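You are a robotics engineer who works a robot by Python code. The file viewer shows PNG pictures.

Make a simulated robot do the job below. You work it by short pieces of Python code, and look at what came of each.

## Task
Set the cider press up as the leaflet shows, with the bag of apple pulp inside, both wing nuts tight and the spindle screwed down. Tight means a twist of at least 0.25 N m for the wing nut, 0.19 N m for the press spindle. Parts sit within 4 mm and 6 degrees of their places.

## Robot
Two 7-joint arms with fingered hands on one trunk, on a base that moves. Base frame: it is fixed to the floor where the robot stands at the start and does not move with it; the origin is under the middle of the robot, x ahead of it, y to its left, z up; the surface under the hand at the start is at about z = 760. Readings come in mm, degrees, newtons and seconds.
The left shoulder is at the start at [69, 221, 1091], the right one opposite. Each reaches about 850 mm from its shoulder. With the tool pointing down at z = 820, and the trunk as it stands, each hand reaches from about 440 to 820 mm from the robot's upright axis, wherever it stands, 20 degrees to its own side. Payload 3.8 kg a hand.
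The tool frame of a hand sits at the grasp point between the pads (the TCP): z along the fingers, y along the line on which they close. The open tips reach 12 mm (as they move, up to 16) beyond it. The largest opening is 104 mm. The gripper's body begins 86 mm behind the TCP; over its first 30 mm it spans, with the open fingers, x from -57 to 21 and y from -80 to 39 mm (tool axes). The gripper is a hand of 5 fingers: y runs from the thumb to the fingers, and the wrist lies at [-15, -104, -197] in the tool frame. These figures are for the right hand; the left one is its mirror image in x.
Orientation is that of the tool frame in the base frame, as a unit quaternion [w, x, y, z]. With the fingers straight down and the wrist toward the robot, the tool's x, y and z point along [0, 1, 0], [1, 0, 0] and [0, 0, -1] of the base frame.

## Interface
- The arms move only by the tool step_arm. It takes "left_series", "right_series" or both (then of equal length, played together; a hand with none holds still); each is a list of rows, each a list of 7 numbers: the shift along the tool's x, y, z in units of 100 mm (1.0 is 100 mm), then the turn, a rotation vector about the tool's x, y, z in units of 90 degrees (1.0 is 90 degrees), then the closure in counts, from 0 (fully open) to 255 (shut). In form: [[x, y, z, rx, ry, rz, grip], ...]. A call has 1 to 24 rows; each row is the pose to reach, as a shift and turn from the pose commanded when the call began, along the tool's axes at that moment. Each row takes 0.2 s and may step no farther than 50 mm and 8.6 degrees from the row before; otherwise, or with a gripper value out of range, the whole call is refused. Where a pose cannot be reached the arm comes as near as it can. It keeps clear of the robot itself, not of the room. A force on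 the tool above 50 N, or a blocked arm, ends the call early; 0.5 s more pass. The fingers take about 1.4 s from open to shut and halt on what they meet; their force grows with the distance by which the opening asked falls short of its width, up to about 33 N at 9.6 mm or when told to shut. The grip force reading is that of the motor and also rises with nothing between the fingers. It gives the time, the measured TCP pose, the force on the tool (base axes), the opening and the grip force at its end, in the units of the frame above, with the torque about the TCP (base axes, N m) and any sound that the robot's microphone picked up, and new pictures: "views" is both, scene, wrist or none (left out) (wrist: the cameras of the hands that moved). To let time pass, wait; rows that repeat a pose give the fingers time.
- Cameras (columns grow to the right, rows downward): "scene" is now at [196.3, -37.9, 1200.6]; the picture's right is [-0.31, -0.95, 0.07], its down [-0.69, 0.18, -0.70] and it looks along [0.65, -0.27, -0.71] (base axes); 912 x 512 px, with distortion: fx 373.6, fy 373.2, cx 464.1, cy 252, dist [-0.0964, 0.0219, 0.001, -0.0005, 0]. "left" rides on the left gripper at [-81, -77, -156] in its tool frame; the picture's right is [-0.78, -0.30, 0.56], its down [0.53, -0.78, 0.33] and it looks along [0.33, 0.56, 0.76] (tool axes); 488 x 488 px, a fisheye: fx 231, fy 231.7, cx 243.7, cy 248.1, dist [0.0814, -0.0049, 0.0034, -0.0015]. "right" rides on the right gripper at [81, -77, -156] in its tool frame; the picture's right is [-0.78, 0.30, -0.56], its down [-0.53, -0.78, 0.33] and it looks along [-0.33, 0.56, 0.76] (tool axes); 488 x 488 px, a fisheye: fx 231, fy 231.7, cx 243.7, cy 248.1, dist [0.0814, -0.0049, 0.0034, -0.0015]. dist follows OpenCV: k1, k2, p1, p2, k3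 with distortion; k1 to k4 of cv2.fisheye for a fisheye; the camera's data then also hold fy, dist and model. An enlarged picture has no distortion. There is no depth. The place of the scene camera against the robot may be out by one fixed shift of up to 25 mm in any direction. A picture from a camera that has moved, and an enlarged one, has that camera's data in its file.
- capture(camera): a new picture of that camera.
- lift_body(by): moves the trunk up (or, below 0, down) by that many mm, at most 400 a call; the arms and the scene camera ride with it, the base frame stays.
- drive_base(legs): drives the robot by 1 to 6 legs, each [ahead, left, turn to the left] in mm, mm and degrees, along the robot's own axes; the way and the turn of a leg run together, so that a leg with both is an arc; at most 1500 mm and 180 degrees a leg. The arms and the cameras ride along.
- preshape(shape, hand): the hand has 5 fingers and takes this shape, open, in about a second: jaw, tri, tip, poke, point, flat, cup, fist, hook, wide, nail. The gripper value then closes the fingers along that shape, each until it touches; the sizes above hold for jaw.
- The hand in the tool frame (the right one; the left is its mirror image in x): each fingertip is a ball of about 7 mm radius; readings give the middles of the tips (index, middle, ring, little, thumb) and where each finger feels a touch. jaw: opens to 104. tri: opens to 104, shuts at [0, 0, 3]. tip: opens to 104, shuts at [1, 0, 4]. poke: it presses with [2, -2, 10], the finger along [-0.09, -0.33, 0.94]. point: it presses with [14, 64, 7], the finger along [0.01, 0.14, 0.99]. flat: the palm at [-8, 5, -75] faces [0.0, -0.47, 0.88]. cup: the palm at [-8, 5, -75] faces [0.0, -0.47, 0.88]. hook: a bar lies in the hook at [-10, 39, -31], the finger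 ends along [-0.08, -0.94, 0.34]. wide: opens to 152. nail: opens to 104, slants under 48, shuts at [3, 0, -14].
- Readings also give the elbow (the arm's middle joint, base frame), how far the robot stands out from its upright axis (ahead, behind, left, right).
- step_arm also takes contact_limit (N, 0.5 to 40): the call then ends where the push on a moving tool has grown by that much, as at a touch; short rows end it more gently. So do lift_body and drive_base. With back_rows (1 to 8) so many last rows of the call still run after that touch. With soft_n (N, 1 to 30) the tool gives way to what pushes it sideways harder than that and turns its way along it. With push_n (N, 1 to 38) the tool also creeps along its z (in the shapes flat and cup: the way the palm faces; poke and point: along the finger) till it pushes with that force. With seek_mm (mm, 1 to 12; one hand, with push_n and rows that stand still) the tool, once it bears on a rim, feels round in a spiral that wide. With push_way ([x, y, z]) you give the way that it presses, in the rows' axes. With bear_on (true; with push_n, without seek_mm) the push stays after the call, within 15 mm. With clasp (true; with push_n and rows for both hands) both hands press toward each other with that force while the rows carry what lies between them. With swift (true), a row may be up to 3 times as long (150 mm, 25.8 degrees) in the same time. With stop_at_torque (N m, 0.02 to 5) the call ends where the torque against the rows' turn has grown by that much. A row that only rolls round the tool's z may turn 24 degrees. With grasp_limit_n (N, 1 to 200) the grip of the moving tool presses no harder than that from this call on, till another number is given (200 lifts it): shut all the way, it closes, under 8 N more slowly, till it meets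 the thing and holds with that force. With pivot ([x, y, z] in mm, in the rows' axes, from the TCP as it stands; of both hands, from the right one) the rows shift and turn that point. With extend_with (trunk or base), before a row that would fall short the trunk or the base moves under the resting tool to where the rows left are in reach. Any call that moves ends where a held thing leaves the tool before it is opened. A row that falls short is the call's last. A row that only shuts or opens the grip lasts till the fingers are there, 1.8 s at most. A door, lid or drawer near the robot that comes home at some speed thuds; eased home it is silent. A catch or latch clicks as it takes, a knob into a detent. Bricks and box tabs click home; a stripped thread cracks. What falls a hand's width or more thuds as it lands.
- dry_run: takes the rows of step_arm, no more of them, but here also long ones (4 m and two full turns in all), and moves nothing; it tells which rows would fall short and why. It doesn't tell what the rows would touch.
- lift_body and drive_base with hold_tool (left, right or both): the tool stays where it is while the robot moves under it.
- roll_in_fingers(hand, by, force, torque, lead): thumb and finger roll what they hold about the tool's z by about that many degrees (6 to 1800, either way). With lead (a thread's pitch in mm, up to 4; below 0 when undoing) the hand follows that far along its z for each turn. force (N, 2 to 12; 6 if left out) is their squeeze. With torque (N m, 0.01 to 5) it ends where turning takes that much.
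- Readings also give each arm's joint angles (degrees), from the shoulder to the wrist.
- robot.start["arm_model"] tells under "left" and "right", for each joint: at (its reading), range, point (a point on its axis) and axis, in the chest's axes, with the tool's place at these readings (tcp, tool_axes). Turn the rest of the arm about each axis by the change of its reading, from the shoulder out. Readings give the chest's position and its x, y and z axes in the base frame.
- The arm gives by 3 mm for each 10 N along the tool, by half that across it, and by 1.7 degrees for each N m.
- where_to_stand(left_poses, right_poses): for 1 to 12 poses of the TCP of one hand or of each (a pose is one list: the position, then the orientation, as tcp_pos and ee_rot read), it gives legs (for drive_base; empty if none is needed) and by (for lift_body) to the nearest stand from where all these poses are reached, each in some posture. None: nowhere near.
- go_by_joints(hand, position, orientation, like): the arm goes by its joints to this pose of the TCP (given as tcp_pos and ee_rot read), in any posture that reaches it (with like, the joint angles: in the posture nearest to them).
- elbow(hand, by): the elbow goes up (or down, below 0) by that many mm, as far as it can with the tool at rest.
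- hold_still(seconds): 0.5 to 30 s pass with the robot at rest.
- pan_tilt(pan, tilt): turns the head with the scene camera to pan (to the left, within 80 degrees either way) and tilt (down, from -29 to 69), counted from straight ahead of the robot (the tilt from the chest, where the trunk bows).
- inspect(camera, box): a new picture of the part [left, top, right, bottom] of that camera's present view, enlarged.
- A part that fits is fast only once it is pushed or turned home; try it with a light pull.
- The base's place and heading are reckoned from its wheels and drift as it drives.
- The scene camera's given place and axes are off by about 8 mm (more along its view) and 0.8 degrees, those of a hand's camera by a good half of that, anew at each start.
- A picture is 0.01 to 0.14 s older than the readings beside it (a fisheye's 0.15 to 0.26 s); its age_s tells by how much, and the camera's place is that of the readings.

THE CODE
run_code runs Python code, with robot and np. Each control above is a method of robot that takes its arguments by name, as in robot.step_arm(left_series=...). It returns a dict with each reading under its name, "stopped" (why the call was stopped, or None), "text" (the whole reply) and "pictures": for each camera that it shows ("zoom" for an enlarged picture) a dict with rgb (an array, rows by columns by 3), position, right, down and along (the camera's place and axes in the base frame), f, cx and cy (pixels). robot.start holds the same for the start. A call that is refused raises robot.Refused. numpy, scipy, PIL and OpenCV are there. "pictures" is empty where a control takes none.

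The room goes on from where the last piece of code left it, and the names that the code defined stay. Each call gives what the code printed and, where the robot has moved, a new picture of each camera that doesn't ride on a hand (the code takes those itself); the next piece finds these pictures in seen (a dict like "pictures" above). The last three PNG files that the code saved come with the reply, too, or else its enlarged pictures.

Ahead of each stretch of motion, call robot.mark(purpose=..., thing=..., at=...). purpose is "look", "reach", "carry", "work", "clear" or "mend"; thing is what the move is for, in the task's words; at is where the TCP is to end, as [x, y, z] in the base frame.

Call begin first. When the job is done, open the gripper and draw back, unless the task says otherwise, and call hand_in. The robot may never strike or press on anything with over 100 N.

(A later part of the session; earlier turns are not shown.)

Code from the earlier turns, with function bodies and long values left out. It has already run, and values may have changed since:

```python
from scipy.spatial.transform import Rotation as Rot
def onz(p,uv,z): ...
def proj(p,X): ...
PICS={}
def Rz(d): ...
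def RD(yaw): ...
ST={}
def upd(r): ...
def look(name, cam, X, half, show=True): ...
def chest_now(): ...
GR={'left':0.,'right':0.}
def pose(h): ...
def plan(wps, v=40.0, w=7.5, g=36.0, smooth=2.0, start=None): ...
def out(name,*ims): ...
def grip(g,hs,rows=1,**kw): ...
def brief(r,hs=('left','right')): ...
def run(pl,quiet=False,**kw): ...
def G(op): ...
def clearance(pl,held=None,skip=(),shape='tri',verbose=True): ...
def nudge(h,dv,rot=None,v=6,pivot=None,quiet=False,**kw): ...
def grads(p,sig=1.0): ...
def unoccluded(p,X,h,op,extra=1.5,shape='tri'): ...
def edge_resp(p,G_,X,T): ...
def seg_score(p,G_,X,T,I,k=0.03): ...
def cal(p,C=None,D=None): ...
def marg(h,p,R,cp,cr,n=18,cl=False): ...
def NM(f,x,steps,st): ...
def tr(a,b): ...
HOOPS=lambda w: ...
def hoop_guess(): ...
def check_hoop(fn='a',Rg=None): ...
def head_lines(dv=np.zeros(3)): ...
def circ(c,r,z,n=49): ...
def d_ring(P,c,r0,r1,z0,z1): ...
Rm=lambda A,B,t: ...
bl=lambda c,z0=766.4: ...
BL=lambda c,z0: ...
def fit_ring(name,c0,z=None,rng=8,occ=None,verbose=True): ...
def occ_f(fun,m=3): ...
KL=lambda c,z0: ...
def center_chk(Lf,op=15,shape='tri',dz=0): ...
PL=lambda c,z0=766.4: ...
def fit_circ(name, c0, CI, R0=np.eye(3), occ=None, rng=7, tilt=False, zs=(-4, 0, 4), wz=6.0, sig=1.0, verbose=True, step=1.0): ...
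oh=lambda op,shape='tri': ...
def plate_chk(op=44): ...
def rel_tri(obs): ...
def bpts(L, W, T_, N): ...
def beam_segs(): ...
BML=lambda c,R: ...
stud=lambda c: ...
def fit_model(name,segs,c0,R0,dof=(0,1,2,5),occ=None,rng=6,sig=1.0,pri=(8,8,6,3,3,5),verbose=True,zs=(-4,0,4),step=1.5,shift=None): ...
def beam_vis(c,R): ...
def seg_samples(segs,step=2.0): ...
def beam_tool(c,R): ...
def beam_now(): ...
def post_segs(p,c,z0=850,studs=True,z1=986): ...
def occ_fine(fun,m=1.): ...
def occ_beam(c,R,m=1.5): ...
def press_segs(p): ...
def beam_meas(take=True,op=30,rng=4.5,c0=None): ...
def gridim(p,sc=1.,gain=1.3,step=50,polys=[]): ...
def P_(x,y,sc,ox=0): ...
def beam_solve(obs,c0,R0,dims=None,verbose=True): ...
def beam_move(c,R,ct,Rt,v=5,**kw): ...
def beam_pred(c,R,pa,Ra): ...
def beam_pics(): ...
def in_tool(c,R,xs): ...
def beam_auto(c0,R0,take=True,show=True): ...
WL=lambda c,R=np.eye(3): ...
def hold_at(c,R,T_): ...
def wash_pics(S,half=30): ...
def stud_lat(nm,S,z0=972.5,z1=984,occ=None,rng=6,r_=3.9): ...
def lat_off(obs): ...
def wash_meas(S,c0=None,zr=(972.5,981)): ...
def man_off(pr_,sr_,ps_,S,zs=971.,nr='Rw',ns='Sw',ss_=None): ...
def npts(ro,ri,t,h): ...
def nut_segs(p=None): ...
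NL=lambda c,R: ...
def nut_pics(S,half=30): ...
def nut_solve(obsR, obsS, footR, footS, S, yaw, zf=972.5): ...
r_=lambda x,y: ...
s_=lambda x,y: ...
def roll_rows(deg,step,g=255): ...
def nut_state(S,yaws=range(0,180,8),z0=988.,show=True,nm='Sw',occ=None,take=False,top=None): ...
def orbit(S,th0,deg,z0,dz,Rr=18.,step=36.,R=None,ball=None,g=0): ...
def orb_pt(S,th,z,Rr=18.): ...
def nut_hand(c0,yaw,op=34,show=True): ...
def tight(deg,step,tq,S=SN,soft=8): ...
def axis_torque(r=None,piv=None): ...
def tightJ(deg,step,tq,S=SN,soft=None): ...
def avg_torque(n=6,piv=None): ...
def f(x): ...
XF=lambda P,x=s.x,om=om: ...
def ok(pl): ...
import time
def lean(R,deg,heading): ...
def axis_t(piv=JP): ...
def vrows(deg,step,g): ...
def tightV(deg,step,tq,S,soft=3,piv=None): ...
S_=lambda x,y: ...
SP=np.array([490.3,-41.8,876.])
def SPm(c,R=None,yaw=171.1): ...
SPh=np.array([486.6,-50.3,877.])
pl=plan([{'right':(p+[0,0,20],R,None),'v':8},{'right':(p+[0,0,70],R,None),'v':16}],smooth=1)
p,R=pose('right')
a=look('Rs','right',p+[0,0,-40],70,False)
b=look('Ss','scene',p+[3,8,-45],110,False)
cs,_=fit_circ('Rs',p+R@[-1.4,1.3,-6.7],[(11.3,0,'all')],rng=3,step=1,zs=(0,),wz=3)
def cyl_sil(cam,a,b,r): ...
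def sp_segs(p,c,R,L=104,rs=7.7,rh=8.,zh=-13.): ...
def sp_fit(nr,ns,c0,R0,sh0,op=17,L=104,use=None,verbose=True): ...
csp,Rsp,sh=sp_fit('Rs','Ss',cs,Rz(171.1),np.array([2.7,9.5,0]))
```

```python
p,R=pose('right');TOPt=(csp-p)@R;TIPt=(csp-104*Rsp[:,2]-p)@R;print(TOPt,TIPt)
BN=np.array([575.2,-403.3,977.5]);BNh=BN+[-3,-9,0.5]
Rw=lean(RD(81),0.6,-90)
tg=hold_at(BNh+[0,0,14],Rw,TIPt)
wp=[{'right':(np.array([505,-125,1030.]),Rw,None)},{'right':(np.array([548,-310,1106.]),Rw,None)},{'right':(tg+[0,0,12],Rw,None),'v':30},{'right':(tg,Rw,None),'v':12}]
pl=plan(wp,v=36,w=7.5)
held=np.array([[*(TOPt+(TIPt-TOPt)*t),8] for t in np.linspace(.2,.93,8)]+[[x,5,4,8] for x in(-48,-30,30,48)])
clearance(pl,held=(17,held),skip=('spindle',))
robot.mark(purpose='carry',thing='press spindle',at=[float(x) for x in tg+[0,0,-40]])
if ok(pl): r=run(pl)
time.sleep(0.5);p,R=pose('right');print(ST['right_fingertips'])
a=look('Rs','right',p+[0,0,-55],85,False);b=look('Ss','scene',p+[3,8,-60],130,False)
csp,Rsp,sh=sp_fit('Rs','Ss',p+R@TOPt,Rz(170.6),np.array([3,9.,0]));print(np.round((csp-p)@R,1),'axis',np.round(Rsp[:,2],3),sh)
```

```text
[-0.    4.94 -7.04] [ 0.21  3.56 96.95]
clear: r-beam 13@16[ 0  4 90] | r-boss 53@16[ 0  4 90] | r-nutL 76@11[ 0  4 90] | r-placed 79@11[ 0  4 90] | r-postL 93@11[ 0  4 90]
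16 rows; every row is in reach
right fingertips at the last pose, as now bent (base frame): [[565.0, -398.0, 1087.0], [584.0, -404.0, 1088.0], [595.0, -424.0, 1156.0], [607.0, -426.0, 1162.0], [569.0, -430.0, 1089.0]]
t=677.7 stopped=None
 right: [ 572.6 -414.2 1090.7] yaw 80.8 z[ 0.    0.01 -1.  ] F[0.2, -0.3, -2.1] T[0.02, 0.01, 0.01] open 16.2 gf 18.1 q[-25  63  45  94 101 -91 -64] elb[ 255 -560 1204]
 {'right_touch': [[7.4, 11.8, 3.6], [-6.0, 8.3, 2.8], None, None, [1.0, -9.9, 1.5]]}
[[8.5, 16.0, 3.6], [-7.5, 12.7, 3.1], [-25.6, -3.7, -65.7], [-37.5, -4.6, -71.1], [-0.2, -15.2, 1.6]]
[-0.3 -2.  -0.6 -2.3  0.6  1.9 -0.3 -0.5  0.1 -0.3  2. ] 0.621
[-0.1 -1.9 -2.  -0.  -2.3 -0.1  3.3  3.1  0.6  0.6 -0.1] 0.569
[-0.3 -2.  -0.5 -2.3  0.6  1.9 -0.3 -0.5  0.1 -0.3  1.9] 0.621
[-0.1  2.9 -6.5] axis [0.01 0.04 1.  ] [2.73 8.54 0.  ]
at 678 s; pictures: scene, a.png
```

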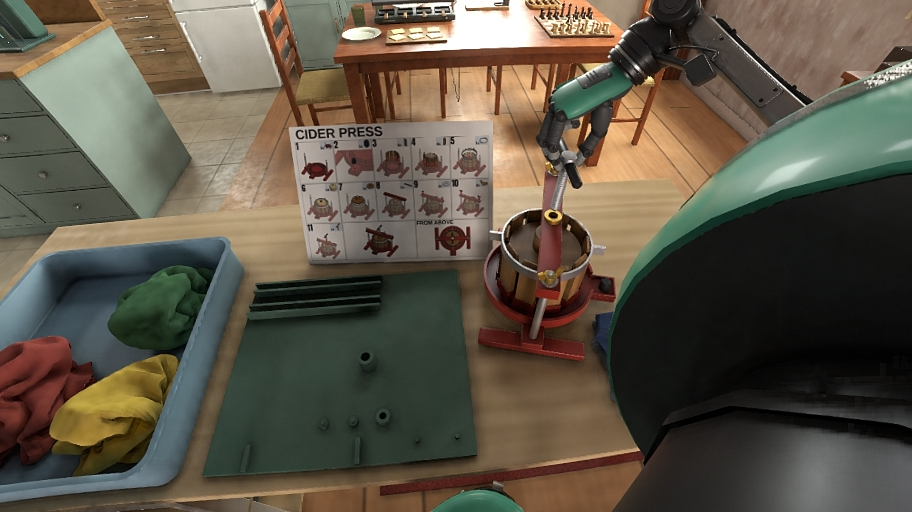

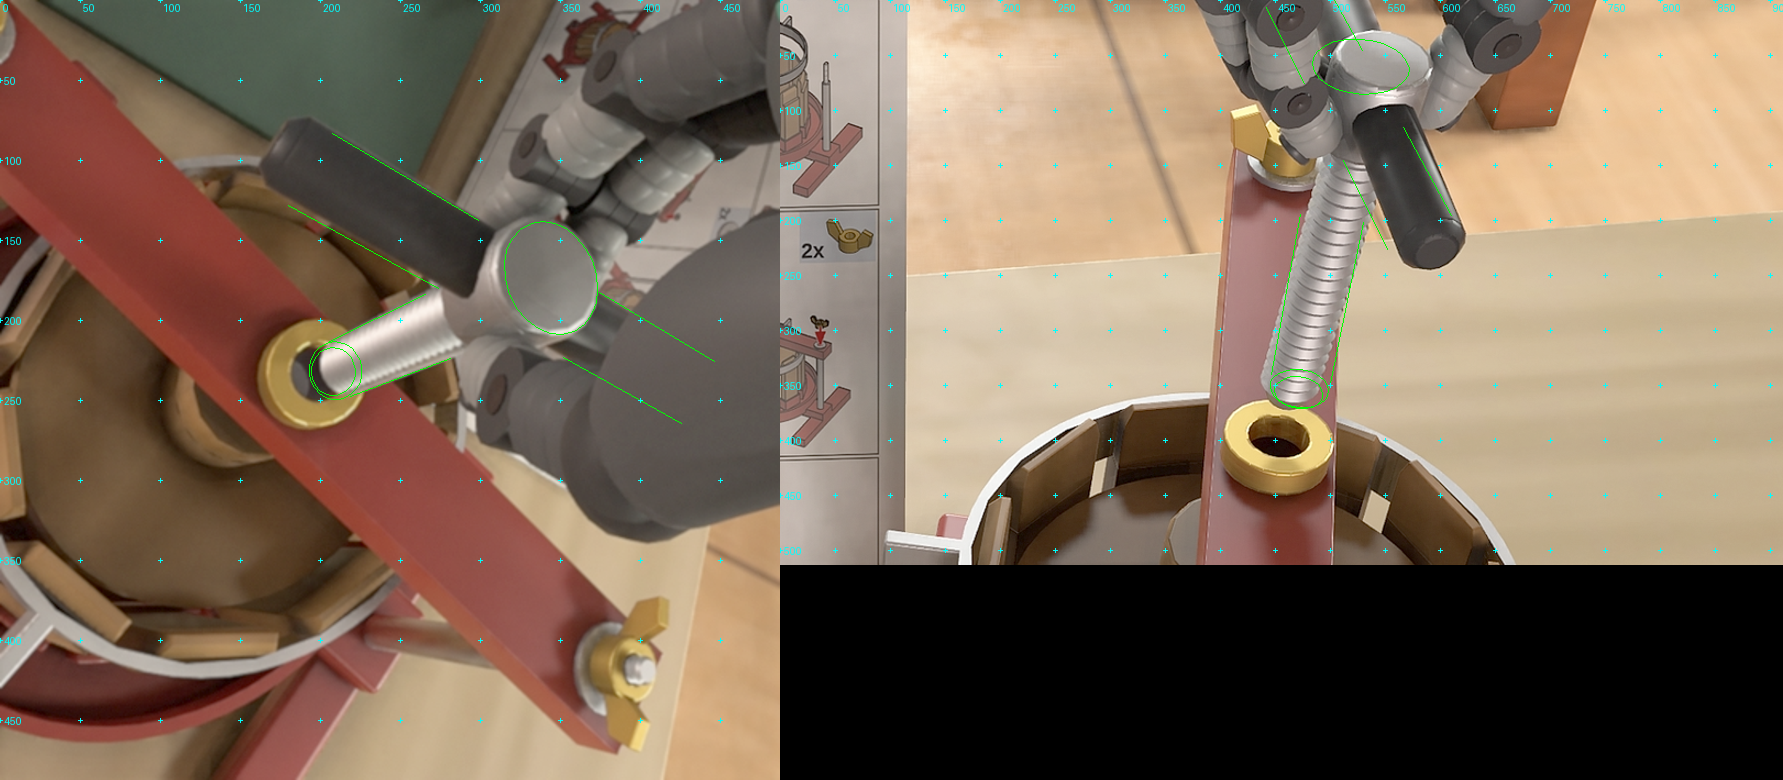

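```python
ps=cal(PICS['Ss']);q=onz(ps,P_(1383,58,1.1,781),csp[2]);print(np.round(q,1),np.round(q-csp,1))
csp,Rsp,sh=sp_fit('Rs','Ss',csp,Rz(171.5),q-csp);print(np.round((csp-p)@R,1),'axis',np.round(Rsp[:,2],3),sh)
bR,_=fit_circ('Rs',onz(cal(PICS['Rs']),P_(311,374,1.6),978),[(15.0,0,'all'),(8.6,0,'all')],rng=2,step=.5,zs=(0,),wz=1.5,occ=lambda p_,X:np.linalg.norm(proj(p_,X)-P_(365,360,1.6),axis=1)>32)
bS,_=fit_circ('Ss',BN,[(15.0,0,'all'),(8.6,0,'all')],rng=3,step=.5,zs=(0,),wz=1)
tip=csp-104*Rsp[:,2];print('tip-nut hand',np.round(tip-bR,1),'scene',np.round(tip+sh-bS,1))
```

```text
[ 577.7 -409.3 1097.2] [4.6 2.1 0. ]
[-0.2  0.2  0.1  0.1 -2.4  0.2 -0.5  0.7  0.4 -0.6  0.8] 0.719
[-0.7 -0.3  0.3  0.6 -3.  -1.  -0.3  0.2  0.4 -0.5  1.4] 0.775
[ 0.4  0.1 -0.5  0.3 -2.1  0.1 -0.4  0.3  0.4 -0.6  1. ] 0.714
[ 0.6  2.5 -6.8] axis [-0.05 -0.01  1.  ] [4.31 2.34 0.  ]
Rs fit [1.9 1.  0.2] -> [ 573.  -413.4  978.2] score 0.86 [21 15]
Ss fit [-0.2 -1.1 -0. ] -> [ 575.  -404.4  977.5] score 0.90 [30 24]
tip-nut hand [ 4.9  2.7 15.5] scene [ 7.2 -4.  16.2]
at 678 s; pictures: a.png
```

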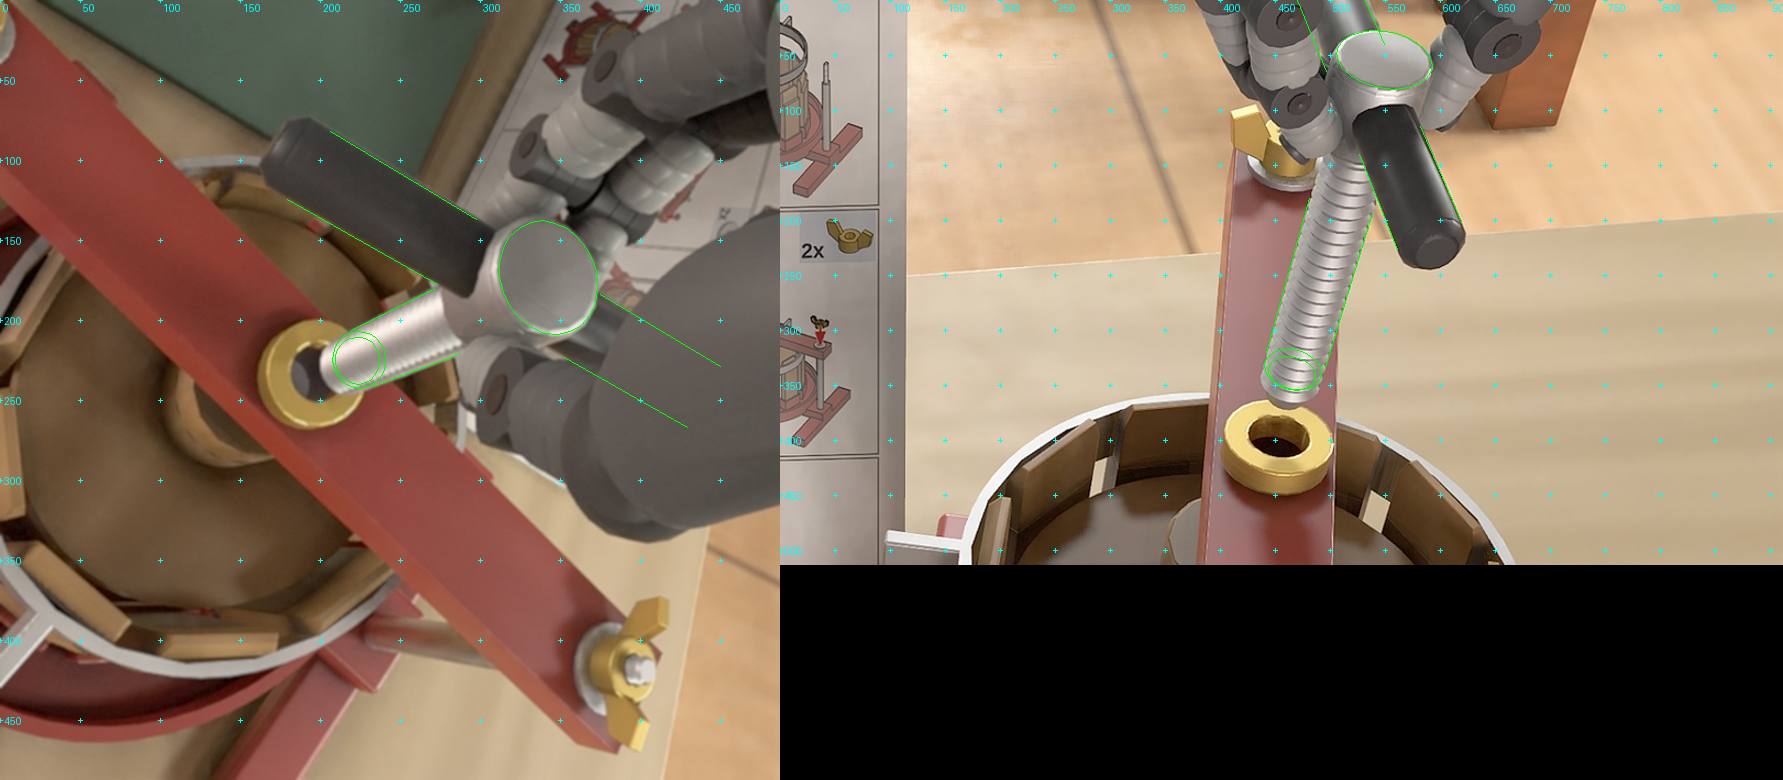

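```python
def shaft_lat(nm,B,zt,zb,r0=7.9,rng=7,trng=4.5,show=None):
    # lateral offset (at nut top height) and lean of the shaft against the upright through B, in this view
    p=cal(PICS[nm]);v=B-p['position'];v[2]=0;v/=np.linalg.norm(v);n=np.array([-v[1],v[0],0]);G_=grads(p,2.0);z=np.arange(zb,zt,0.5)
    def lines(d,t,r): return [np.r_[B[:2],0]+np.outer(d+np.tan(np.radians(t))*(z-zb)+s*r,n)+np.outer(z,[0,0,1]) for s in(1,-1)]
    def sc(x):
        return -sum(np.sqrt(np.linalg.norm(edge_resp(p,G_,X,np.tile([0,0,1.],(len(X),1))).mean(0))) for X in lines(*x))+0.02*(x[2]-r0)**2
    L=sorted([(sc((d,t,r0)),d,t) for d in np.arange(-rng,rng,.4) for t in np.arange(-trng,trng,.75)])
    x=min([NM(sc,np.array([l[1],l[2],r0]),[.3,.5,.2],1.) for l in L[:3]],key=lambda s:s.fun).x
    return x,n,lines(*x)
def sp_pics(half=(48,95),zc=30):
    time.sleep(0.4)
    look('Rs','right',bR+[0,0,zc+10],half[0],False);look('Ss','scene',bS+[0,0,zc],half[1],False)
sp_pics()
bR,_=fit_circ('Rs',bR,[(15.0,0,'all'),(8.6,0,'all')],rng=1,step=.5,zs=(0,),wz=1.5,occ=lambda p_,X:np.linalg.norm(proj(p_,X)-proj(p_,bR+[0,0,35]),axis=1)>50)
bS,_=fit_circ('Ss',bS,[(15.0,0,'all'),(8.6,0,'all')],rng=1,step=.5,zs=(0,),wz=1)
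xr,nr_,lr=shaft_lat('Rs',bR,1055,998);xs,ns_,ls=shaft_lat('Ss',bS,1050,998)
print(xr,nr_,xs,ns_)
A=np.array([nr_[:2],ns_[:2]]);off=np.linalg.solve(A,[xr[0],xs[0]]);tl=np.linalg.solve(A,[xr[1],xs[1]]);print('offset at z998',off,'lean (top toward) deg',tl)
out('a',gridim(cal(PICS['Rs']),1.6,gain=1.3,polys=lr+[circ(bR,15,bR[2]),circ(bR,8.6,bR[2]),np.array([bR,bR+[0,0,90]])]),gridim(cal(PICS['Ss']),1.3,gain=1.1,polys=ls+[circ(bS,15,bS[2]),circ(bS,8.6,bS[2]),np.array([bS,bS+[0,0,90]])]))
```

```text
Rs fit [0.1 0.  0. ] -> [ 573.1 -413.4  978.2] score 0.84 [23 18]
Ss fit [0.  0.1 0.1] -> [ 575.  -404.3  977.6] score 0.88 [30 24]
[-1.09  1.77  8.12] [-0.59  0.81  0.  ] [ 0.24 -1.63  8.01] [0.54 0.84 0.  ]
offset at z998 [ 1.19 -0.48] lean (top toward) deg [-3.01 -0.01]
at 678 s; pictures: a.png
```

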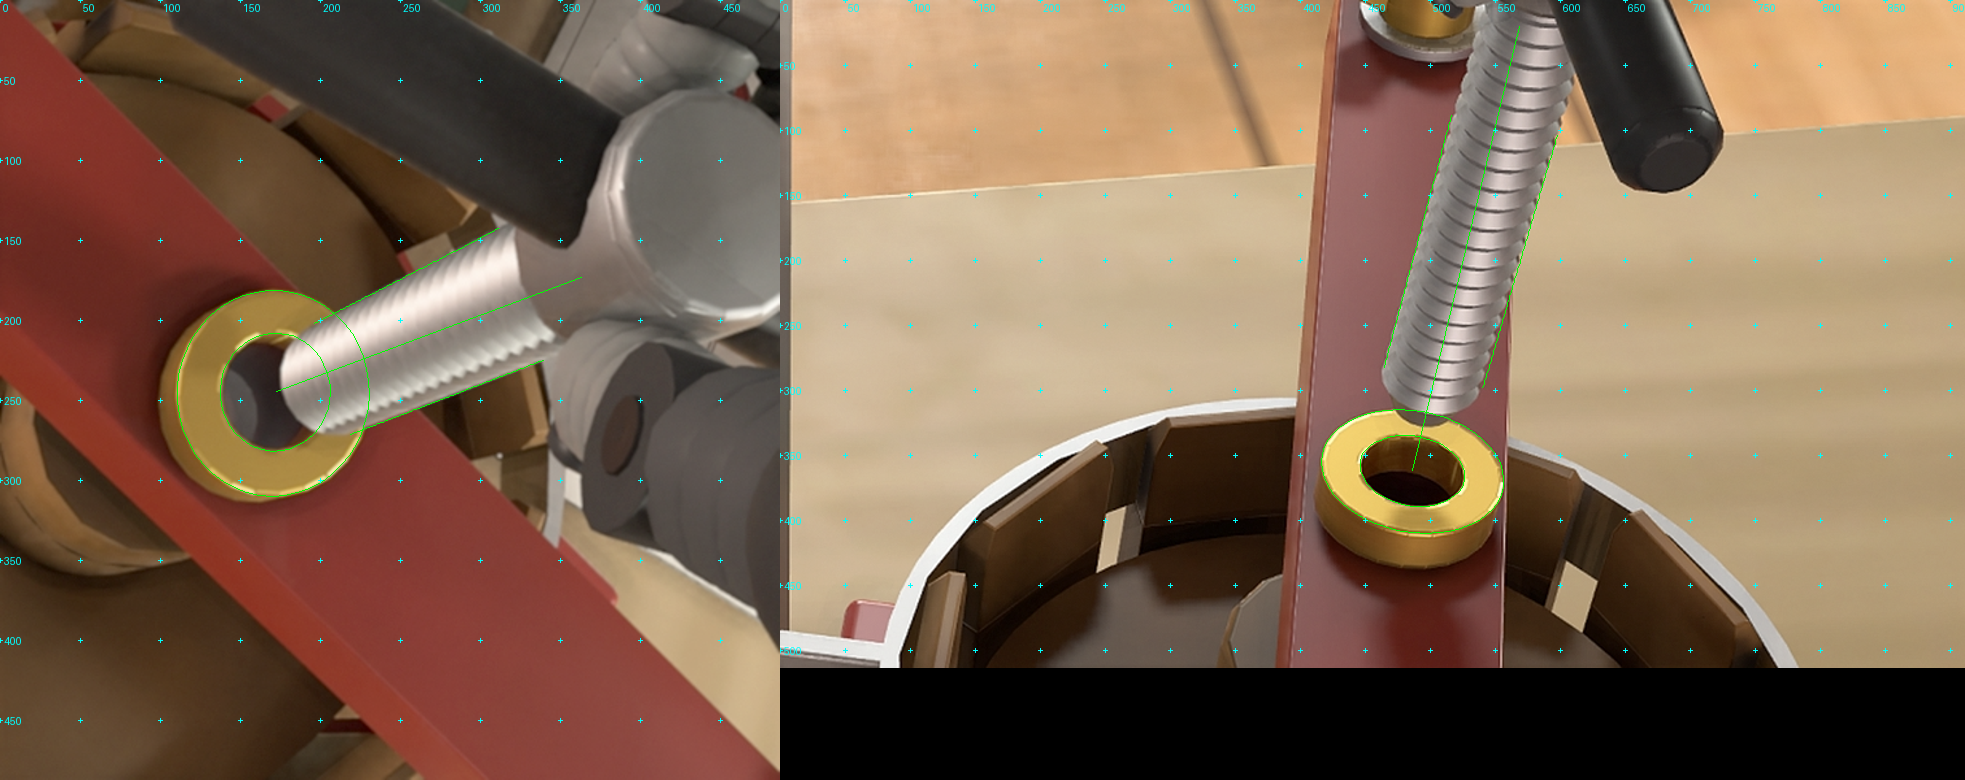

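```python
p,R=pose('right');TIPt=(bR+[1.45,-0.5,15]-p)@R;print(TIPt)
r=nudge('right',[-1.45,0.5,-9],rot=[0,2.8,0],v=5,pivot=TIPt)
def sp_meas(zb=994,zt=1045):
    global bR,bS
    sp_pics()
    bR,_=fit_circ('Rs',bR,[(15.0,0,'all'),(8.6,0,'all')],rng=2,step=.5,zs=(0,),wz=1.,occ=lambda p_,X:(np.linalg.norm(proj(p_,X)-proj(p_,bR+[0,0,35]),axis=1)>48)&(np.linalg.norm(proj(p_,X)-proj(p_,bR+[0,0,12]),axis=1)>40))
    xr,nr_,lr=shaft_lat('Rs',bR,zt,zb);xs,ns_,ls=shaft_lat('Ss',bS,zt,zb)
    A=np.array([nr_[:2],ns_[:2]]);off=np.linalg.solve(A,[xr[0],xs[0]]);tl=np.linalg.solve(A,[xr[1],xs[1]]);print(xr,xs,'offset at',zb,off,'lean (top toward) deg',tl)
    out('a',gridim(cal(PICS['Rs']),1.6,gain=1.3,polys=lr+[circ(bR,15,bR[2]),circ(bR,8.6,bR[2]),np.array([bR,bR+[0,0,90]])]),gridim(cal(PICS['Ss']),1.3,gain=1.1,polys=ls+[circ(bS,15,bS[2]),circ(bS,8.6,bS[2]),np.array([bS,bS+[0,0,90]])]))
    return off,tl
off,tl=sp_meas(989,1042)
```

```text
[-1.94 -0.35 97.51]
t=678.7 stopped=None
 right: [ 575.1 -415.5 1081.6] yaw 80.9 z[-0.05  0.01 -1.  ] F[0.2, -1.2, -2.9] T[0.04, 0.03, 0.01] open 16.2 gf 18.2 q[-24  65  41  90 102 -91 -64] elb[ 262 -560 1217]
 {'right_touch': [[7.4, 12.0, 4.2], [-6.2, 9.4, 2.5], None, None, [1.1, -10.1, 2.2]]}
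Rs fit [-2.2 -0.5 -0. ] -> [ 570.9 -413.9  978.2] score 0.85 [23 13]
[-0.57  0.54  8.07] [ 0.25 -0.25  7.75] offset at 989 [ 0.7  -0.16] lean (top toward) deg [-0.68  0.14]
at 679 s; pictures: scene, a.png
```

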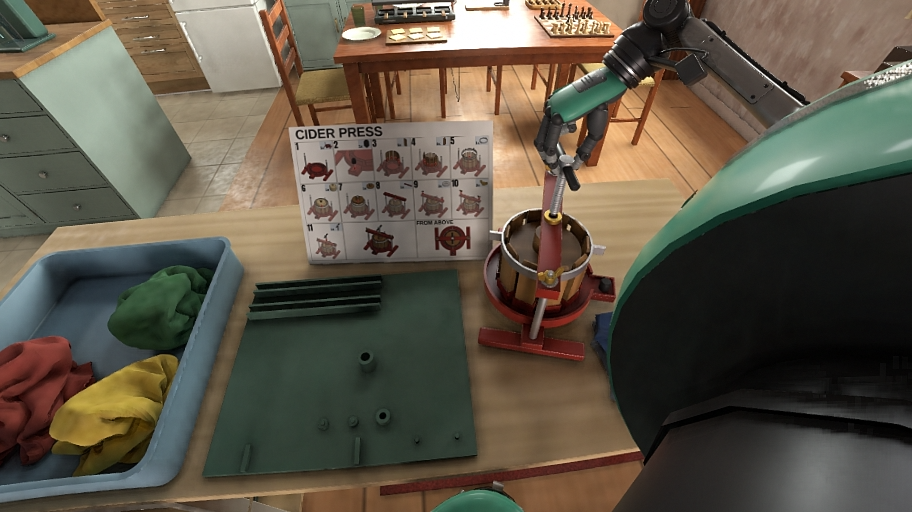

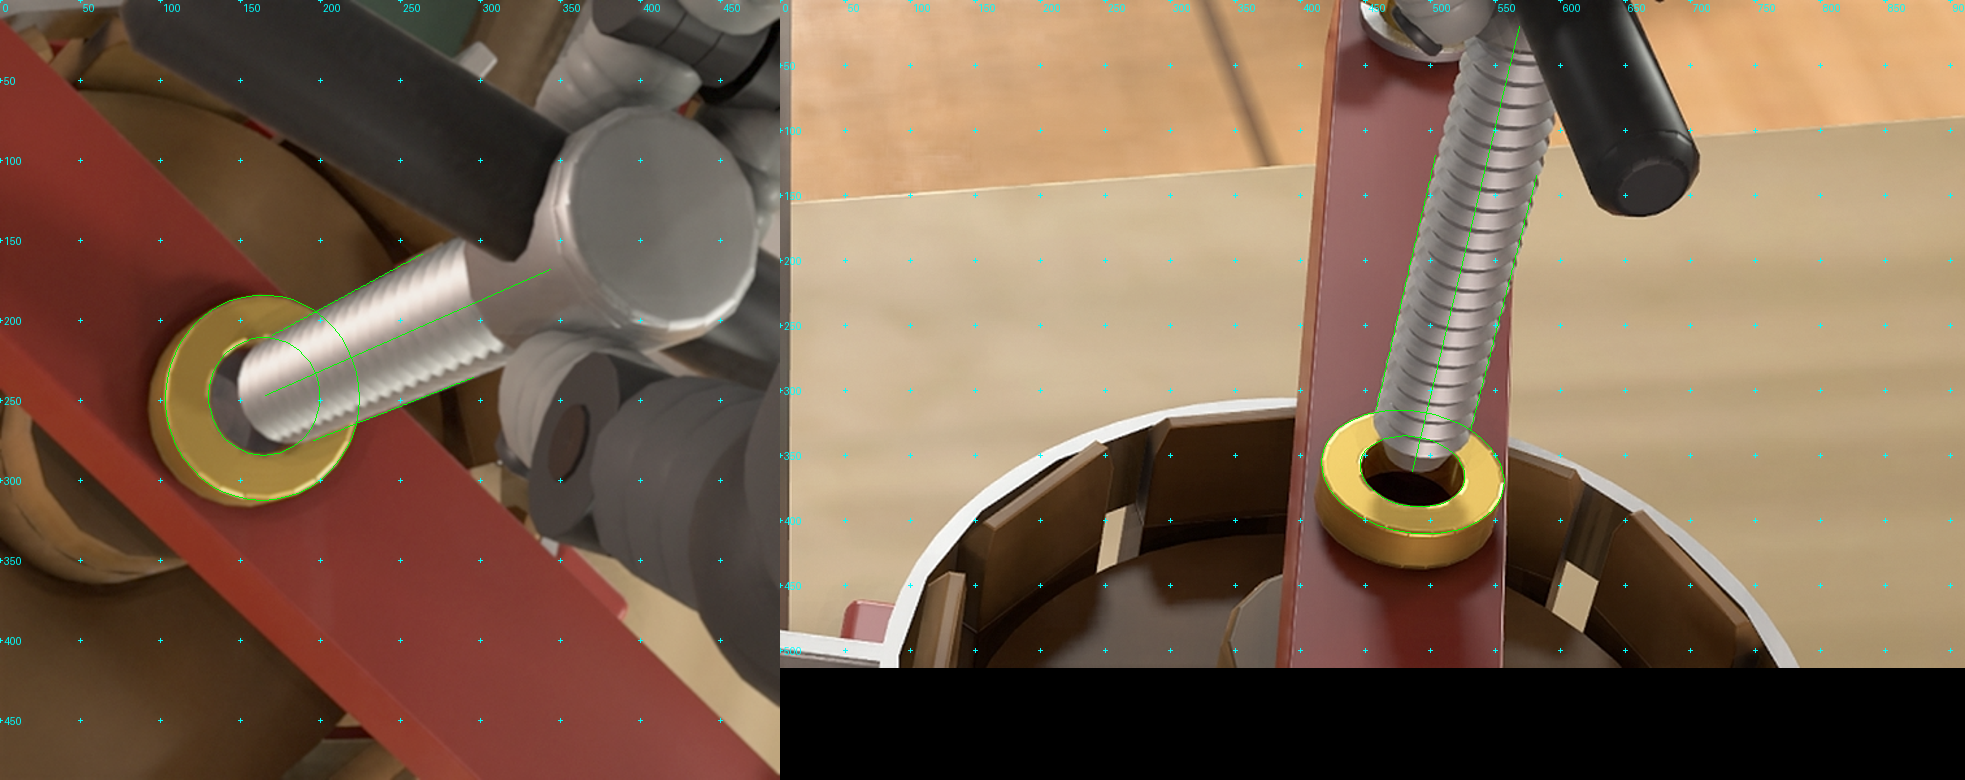

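```python
p,R=pose('right');p_in0=p.copy()
pl=plan([{'right':(p+[-0.5,0.1,-10],R,None),'v':3},{'right':(p+[-0.2,0,-44],R,None),'v':4}],smooth=1)
if ok(pl): r=run(pl,contact_limit=4.5)
print('down',p_in0-pose('right')[0],r.get('heard'))
off,tl=sp_meas(982,1015)
```

```text
13 rows; every row is in reach
right fingertips at the last pose, as now bent (base frame): [[569.0, -397.0, 1034.0], [584.0, -403.0, 1034.0], [602.0, -423.0, 1102.0], [614.0, -426.0, 1107.0], [572.0, -429.0, 1036.0]]
t=680.2 stopped=stopped in row 5 (right hand): the force on the tool changed by as much as was asked; the commanded pose now lies on the row's line, as far along as the tool got
 right: [ 576.4 -413.7 1073.4] yaw 80.9 z[-0.05  0.01 -1.  ] F[2.2, 0.6, -2.3] T[-0.03, -0.02, -0.02] open 14.8 gf 17.7 q[-24  65  40  90 102 -90 -64] elb[ 262 -560 1212]
 {'right_touch': [[8.4, 11.7, 3.9], [-6.8, 8.3, 3.2], None, None, [0.4, -10.3, 2.9]]}
down [-1.3 -1.8  8.2] None
Rs fit [2.1 1.5 0.1] -> [ 573.  -412.4  978.3] score 0.82 [22 13]
[-0.23 -0.17  7.98] [ 0.16 -0.43  7.87] offset at 982 [ 0.33 -0.03] lean (top toward) deg [-0.19 -0.38]
at 680 s; pictures: scene, a.png
```

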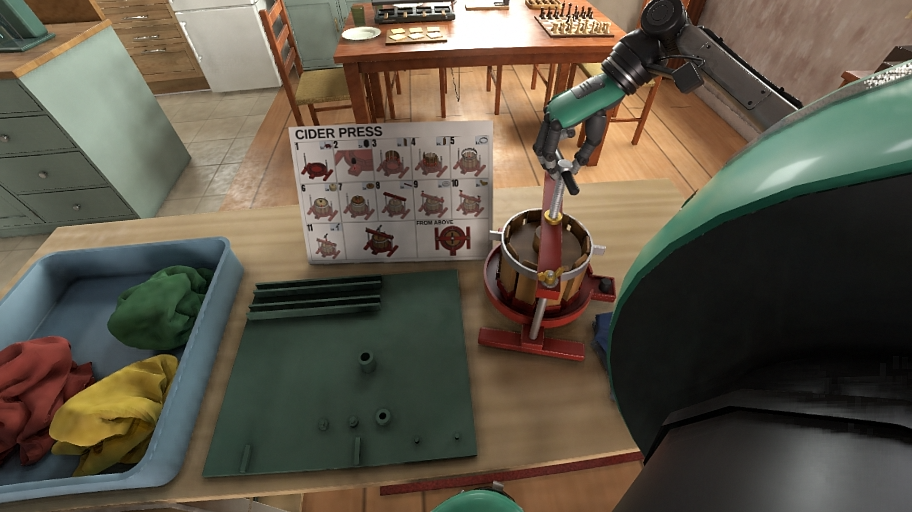

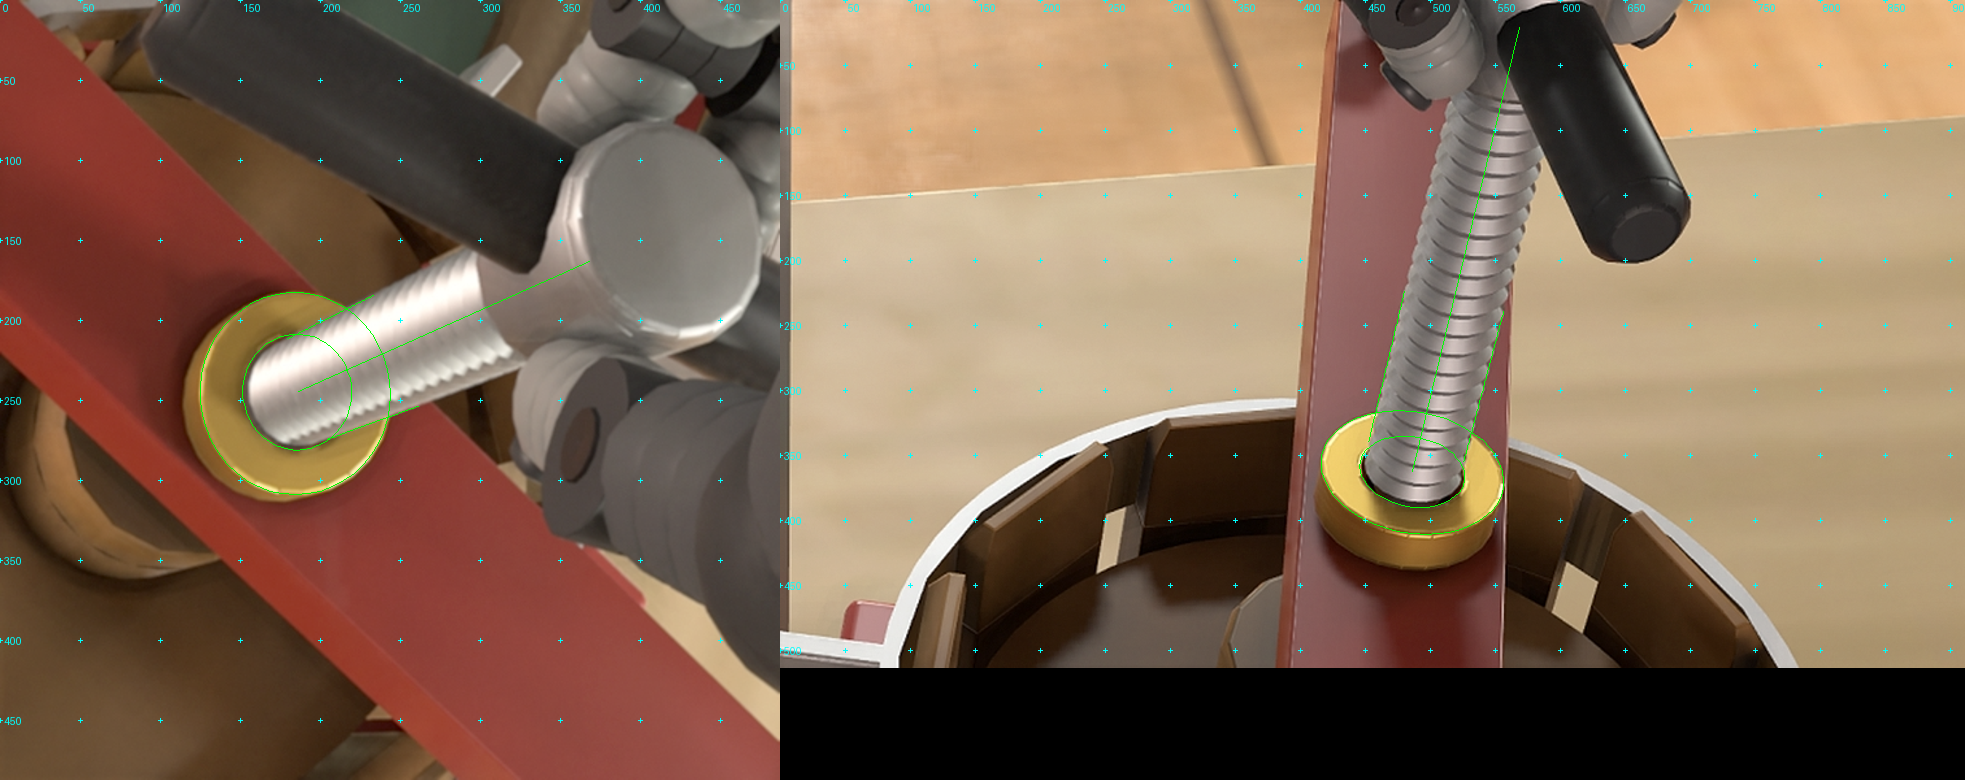

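```python
p,R=pose('right')
pl=plan([{'right':(p+[0,0,-38],R,None),'v':4}],smooth=1)
if ok(pl): r=run(pl,contact_limit=6)
print('down',p_in0-pose('right')[0],r.get('heard'))
off,tl=sp_meas(982,1008)
```

```text
11 rows; every row is in reach
right fingertips at the last pose, as now bent (base frame): [[567.0, -397.0, 1031.0], [585.0, -403.0, 1032.0], [602.0, -423.0, 1100.0], [613.0, -426.0, 1104.0], [573.0, -429.0, 1033.0]]
t=681.4 stopped=stopped in row 3 (right hand): the force on the tool changed by as much as was asked; the commanded pose now lies on the row's line, as far along as the tool got
 right: [ 576.3 -413.8 1073.2] yaw 80.9 z[-0.04  0.01 -1.  ] F[3.1, 0.7, -2.0] T[-0.02, 0.02, -0.02] open 14.9 gf 17.8 q[-23  64  40  90 102 -90 -65] elb[ 259 -559 1206]
 {'right_touch': [[7.8, 11.9, 3.5], [-7.2, 9.8, 2.6], None, None, [0.7, -10.4, 1.7]]}
down [-1.2 -1.7  8.4] None
Rs fit [-0.5 -1.5  0.2] -> [ 572.5 -413.9  978.5] score 0.82 [23 13]
[-0.19 -0.39  7.94] [ 0.34 -0.66  7.87] offset at 982 [0.45 0.12] lean (top toward) deg [-0.19 -0.66]
at 681 s; pictures: scene, a.png
```

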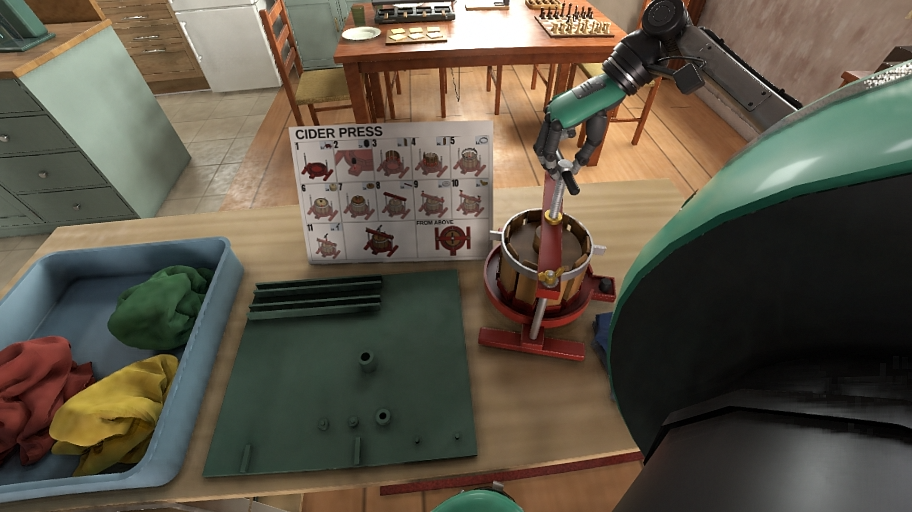

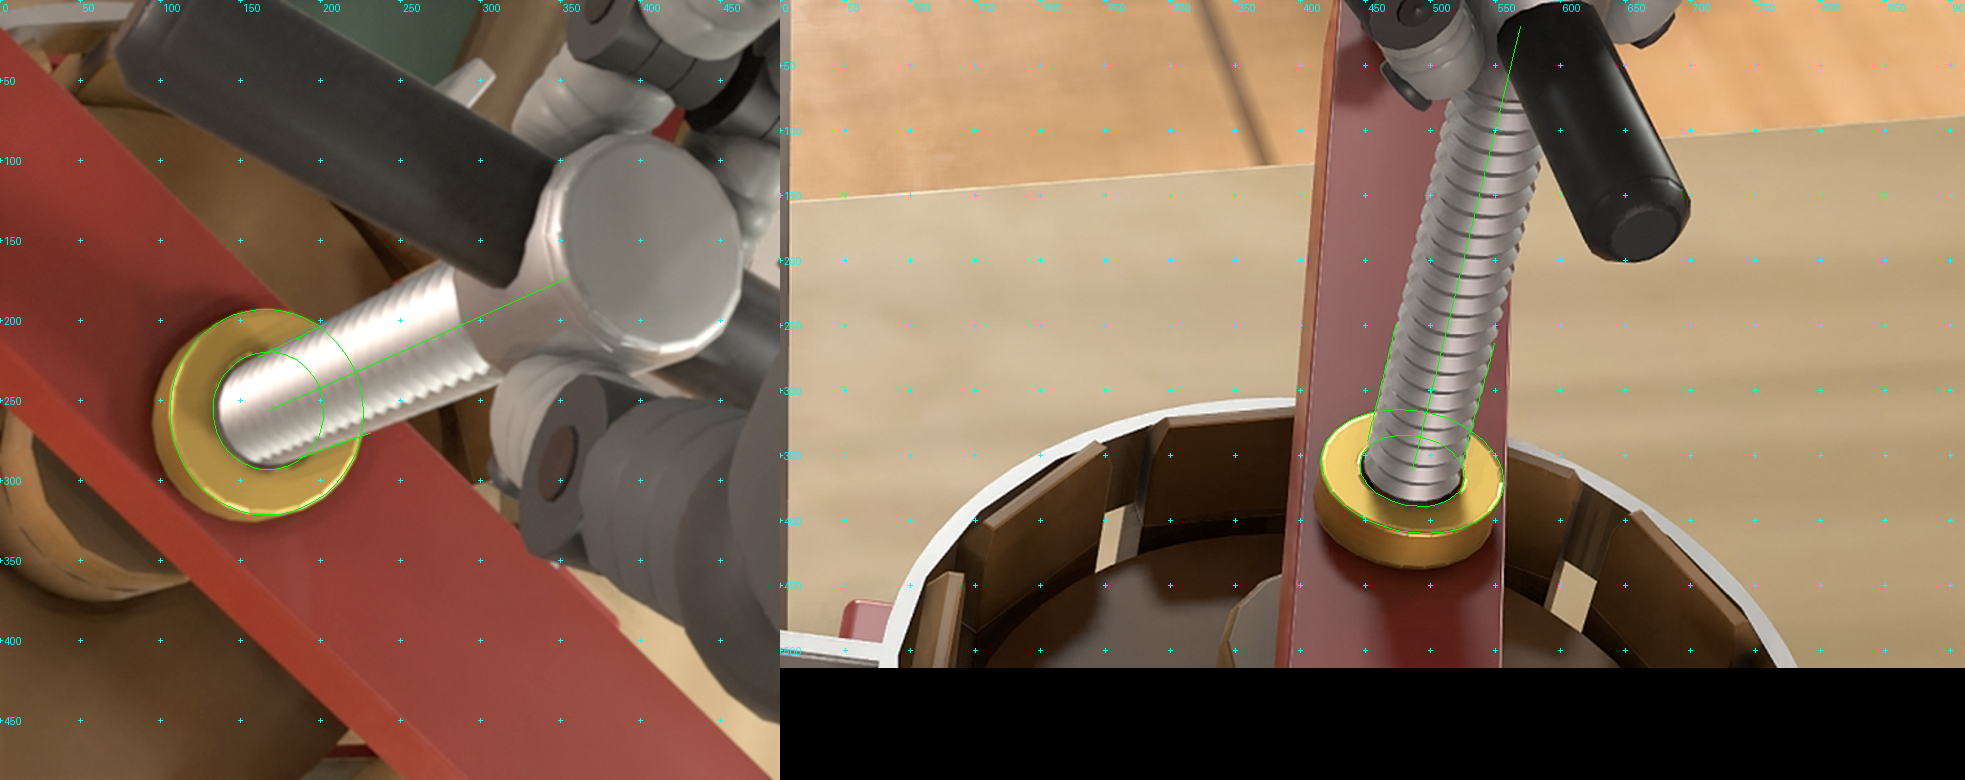

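```python
def hub_scene(z0,nm='Sh',rng=6):
    time.sleep(0.3);look(nm,'scene',np.r_[bS[:2],z0-35],125,False);p_=cal(PICS[nm]);G_=grads(p_,1.5)
    t=np.linspace(0,2*np.pi,40,endpoint=False);U=np.c_[np.cos(t),np.sin(t),0*t];T=np.c_[-np.sin(t),np.cos(t),0*t];I=np.zeros(40,int)
    v=bS-p_['position'];v[2]=0;v/=np.linalg.norm(v);n=np.array([-v[1],v[0],0])
    L=[(seg_score(p_,G_,np.r_[bS[:2],z]+d*n+11.1*U,T,I,k=0.03),z,d) for z in np.arange(z0-rng,z0+rng,0.1) for d in np.arange(-2,2.1,.25)]
    s,z,d=max(L);print('hub top z %.1f side %.1f score %.2f'%(z,d,s));return z,np.r_[bS[:2],z]+d*n
zA,cA=hub_scene(1081)
imA=gridim(cal(PICS['Sh']),1.,gain=1.2,polys=[circ(cA,11.1,zA)])
p,R=pose('right');PV=np.array([0.6,2.3,3.]);c=p+R@PV
pl={'right':[(c-Rz(-d)@R@PV,Rz(-d)@R,255) for d in range(6,145,6)]}
robot.mark(purpose='work',thing='press spindle',at=[float(x) for x in c])
if ok(pl):
    r=upd(robot.step_arm(right_series=vrows(132,5.5,255),pivot=[float(x) for x in PV],push_n=3,soft_n=3,stop_at_torque=0.15,views='none'));brief(r,['right']);print(r.get('heard'),ST['right_fingertips'],'axis torque',axis_t(PV))
zB,cB=hub_scene(1080)
out('a',imA,gridim(cal(PICS['Sh']),1.,gain=1.2,polys=[circ(cB,11.1,zB)]))
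```

```text
hub top z 1084.3 side 0.0 score 0.76
24 rows; every row is in reach
right fingertips at the last pose, as now bent (base frame): [[588.0, -421.0, 1069.0], [570.0, -426.0, 1069.0], [546.0, -419.0, 1137.0], [535.0, -423.0, 1142.0], [565.0, -398.0, 1070.0]]
t=686.6 stopped=None
 right: [ 569.9 -413.1 1069.3] yaw -51.2 z[ 0.04  0.02 -1.  ] F[-2.7, -1.2, -0.2] T[-0.01, 0.01, 0.02] open 15.3 gf 17.8 q[ -17   51   27  126   21 -109   79] elb[ 240 -527 1148]
 {'right_touch': [[6.4, 12.1, 4.4], [-6.1, 9.1, 3.3], None, None, [1.4, -10.1, 2.4]]}
None [[7.7, 15.1, 4.4], [-9.1, 11.8, 2.6], [-25.6, -3.7, -65.7], [-37.5, -4.6, -71.1], [-0.3, -14.5, 1.7]] axis torque 0.026108622330546657
hub top z 1081.2 side -0.8 score 0.44
at 687 s; pictures: scene, a.png
```

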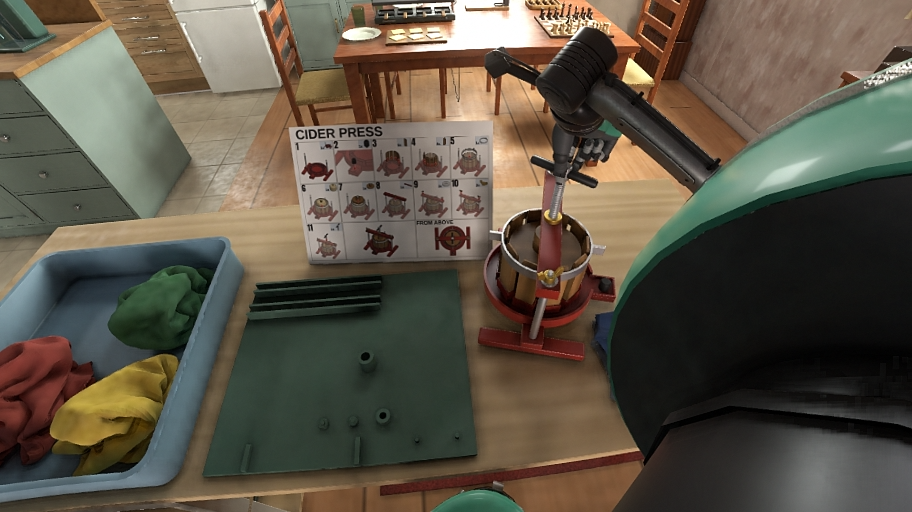

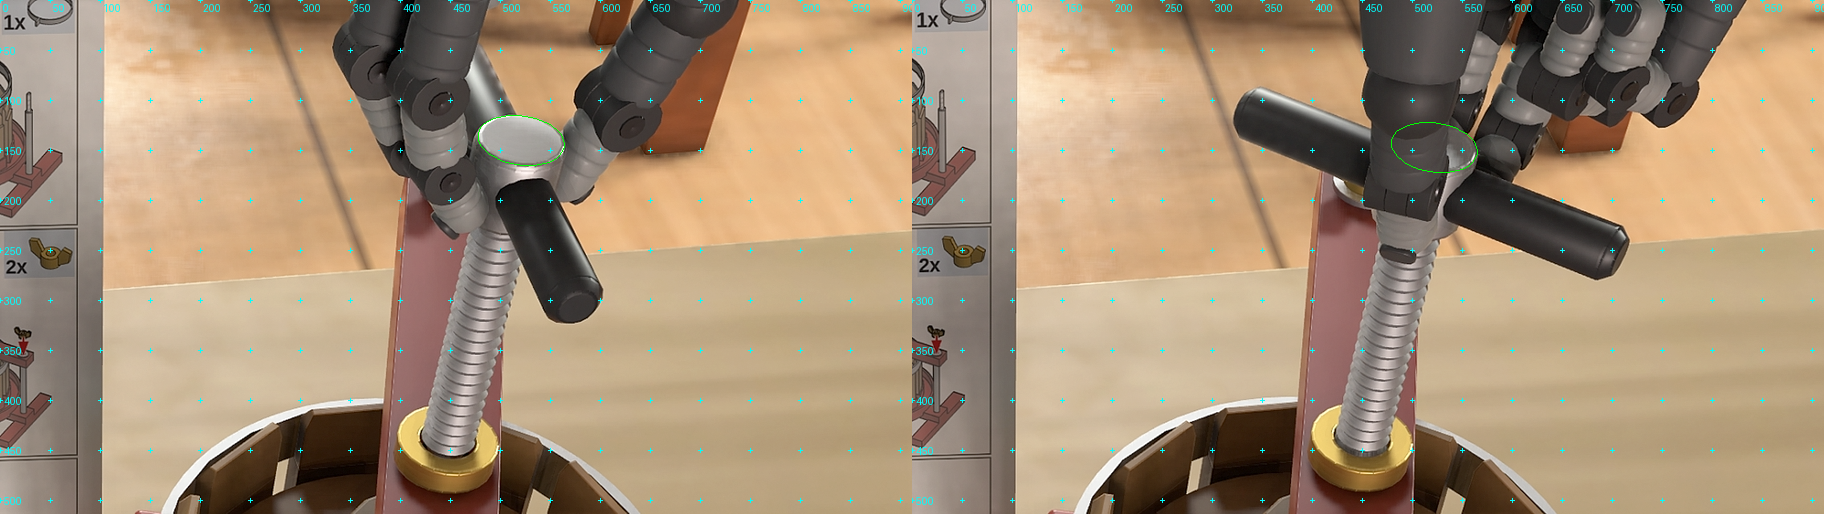

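```python
def handle_state(z0,nm='Sh',take=True,yaws=range(0,180,4),zr=5,show=True,occ=None):
    # z0: hub top; returns hub top z and handle heading (mod 180)
    if take: time.sleep(0.3);look(nm,'scene',np.r_[bS[:2],z0-30],125,False)
    p_=cal(PICS[nm]);G_=[grads(p_,3.),grads(p_,1.4)];cam=p_['position']
    def segs(x):
        c=np.r_[bS[:2],x[0]]+x[2]*np.array([0.54,0.84,0]);d=np.array([np.cos(np.radians(x[1])),np.sin(np.radians(x[1])),0]);S=[]
        for s in(1,-1): S+=cyl_sil(cam,c+s*17*d+[0,0,-11.3],c+s*50*d+[0,0,-11.3],7.5)
        return S+[circ(c,11.1,x[0],25)]
    def f(x,k):
        P=[];T=[];I=[]
        for j,s in enumerate(segs(x)):
            if len(s)==2: t=np.linspace(0,1,16)[:,None];P.append(s[0]*(1-t)+s[1]*t);T.append(np.tile((s[1]-s[0])/np.linalg.norm(s[1]-s[0]),(16,1)))
            else: P.append(s[:-1]);d=np.roll(s[:-1],-1,0)-np.roll(s[:-1],1,0);T.append(d/np.linalg.norm(d,axis=1)[:,None])
            I.append(np.full(len(P[-1]),j))
        P,T,I=map(np.concatenate,(P,T,I));return -seg_score(p_,G_[k],P,T,I,k=0.03 if k else 0.015)+0.01*x[2]**2
    L=sorted([(f(np.array([z,y,0]),0),z,y) for z in np.arange(z0-zr,z0+zr+.1,1.5) for y in yaws]);res=[]
    for l in L[:3]:
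        x=np.array([l[1],l[2],0.])
        for k in(0,1): s=NM(lambda x:f(x,k),x,[1,2,.5],1.);x=s.x
        res.append((s.fun,x))
    f_,x=min(res,key=lambda a:a[0]);print('hub top %.1f handle heading %.1f side %.1f score %.2f'%(x[0],x[1]%180,x[2],-f_))
    if show: out('a',gridim(p_,1.6,gain=1.2,polys=segs(x)))
    return x
xh=handle_state(1081,take=False)
cp,cr=chest_now();SH=np.array([572.,-413.5,0])
for y in range(-50,60,15):
    print(y,[round(min(marg('right',np.r_[SH[:2]+34*np.array([np.cos(t),np.sin(t)]),z],RD(y),cp,cr,n=12) for t in np.radians([-25,65,155,245]))) for z in(1100,1070,1030)])
```

```text
hub top 1081.9 handle heading 38.8 side -0.5 score 0.75
-50 [12, 13, 15]
-35 [9, 10, 12]
-20 [9, 9, 11]
-5 [10, 11, 13]
10 [13, 14, 16]
25 [18, 18, 20]
40 [23, 24, 26]
55 [28, 29, 32]
at 687 s; pictures: a.png
```

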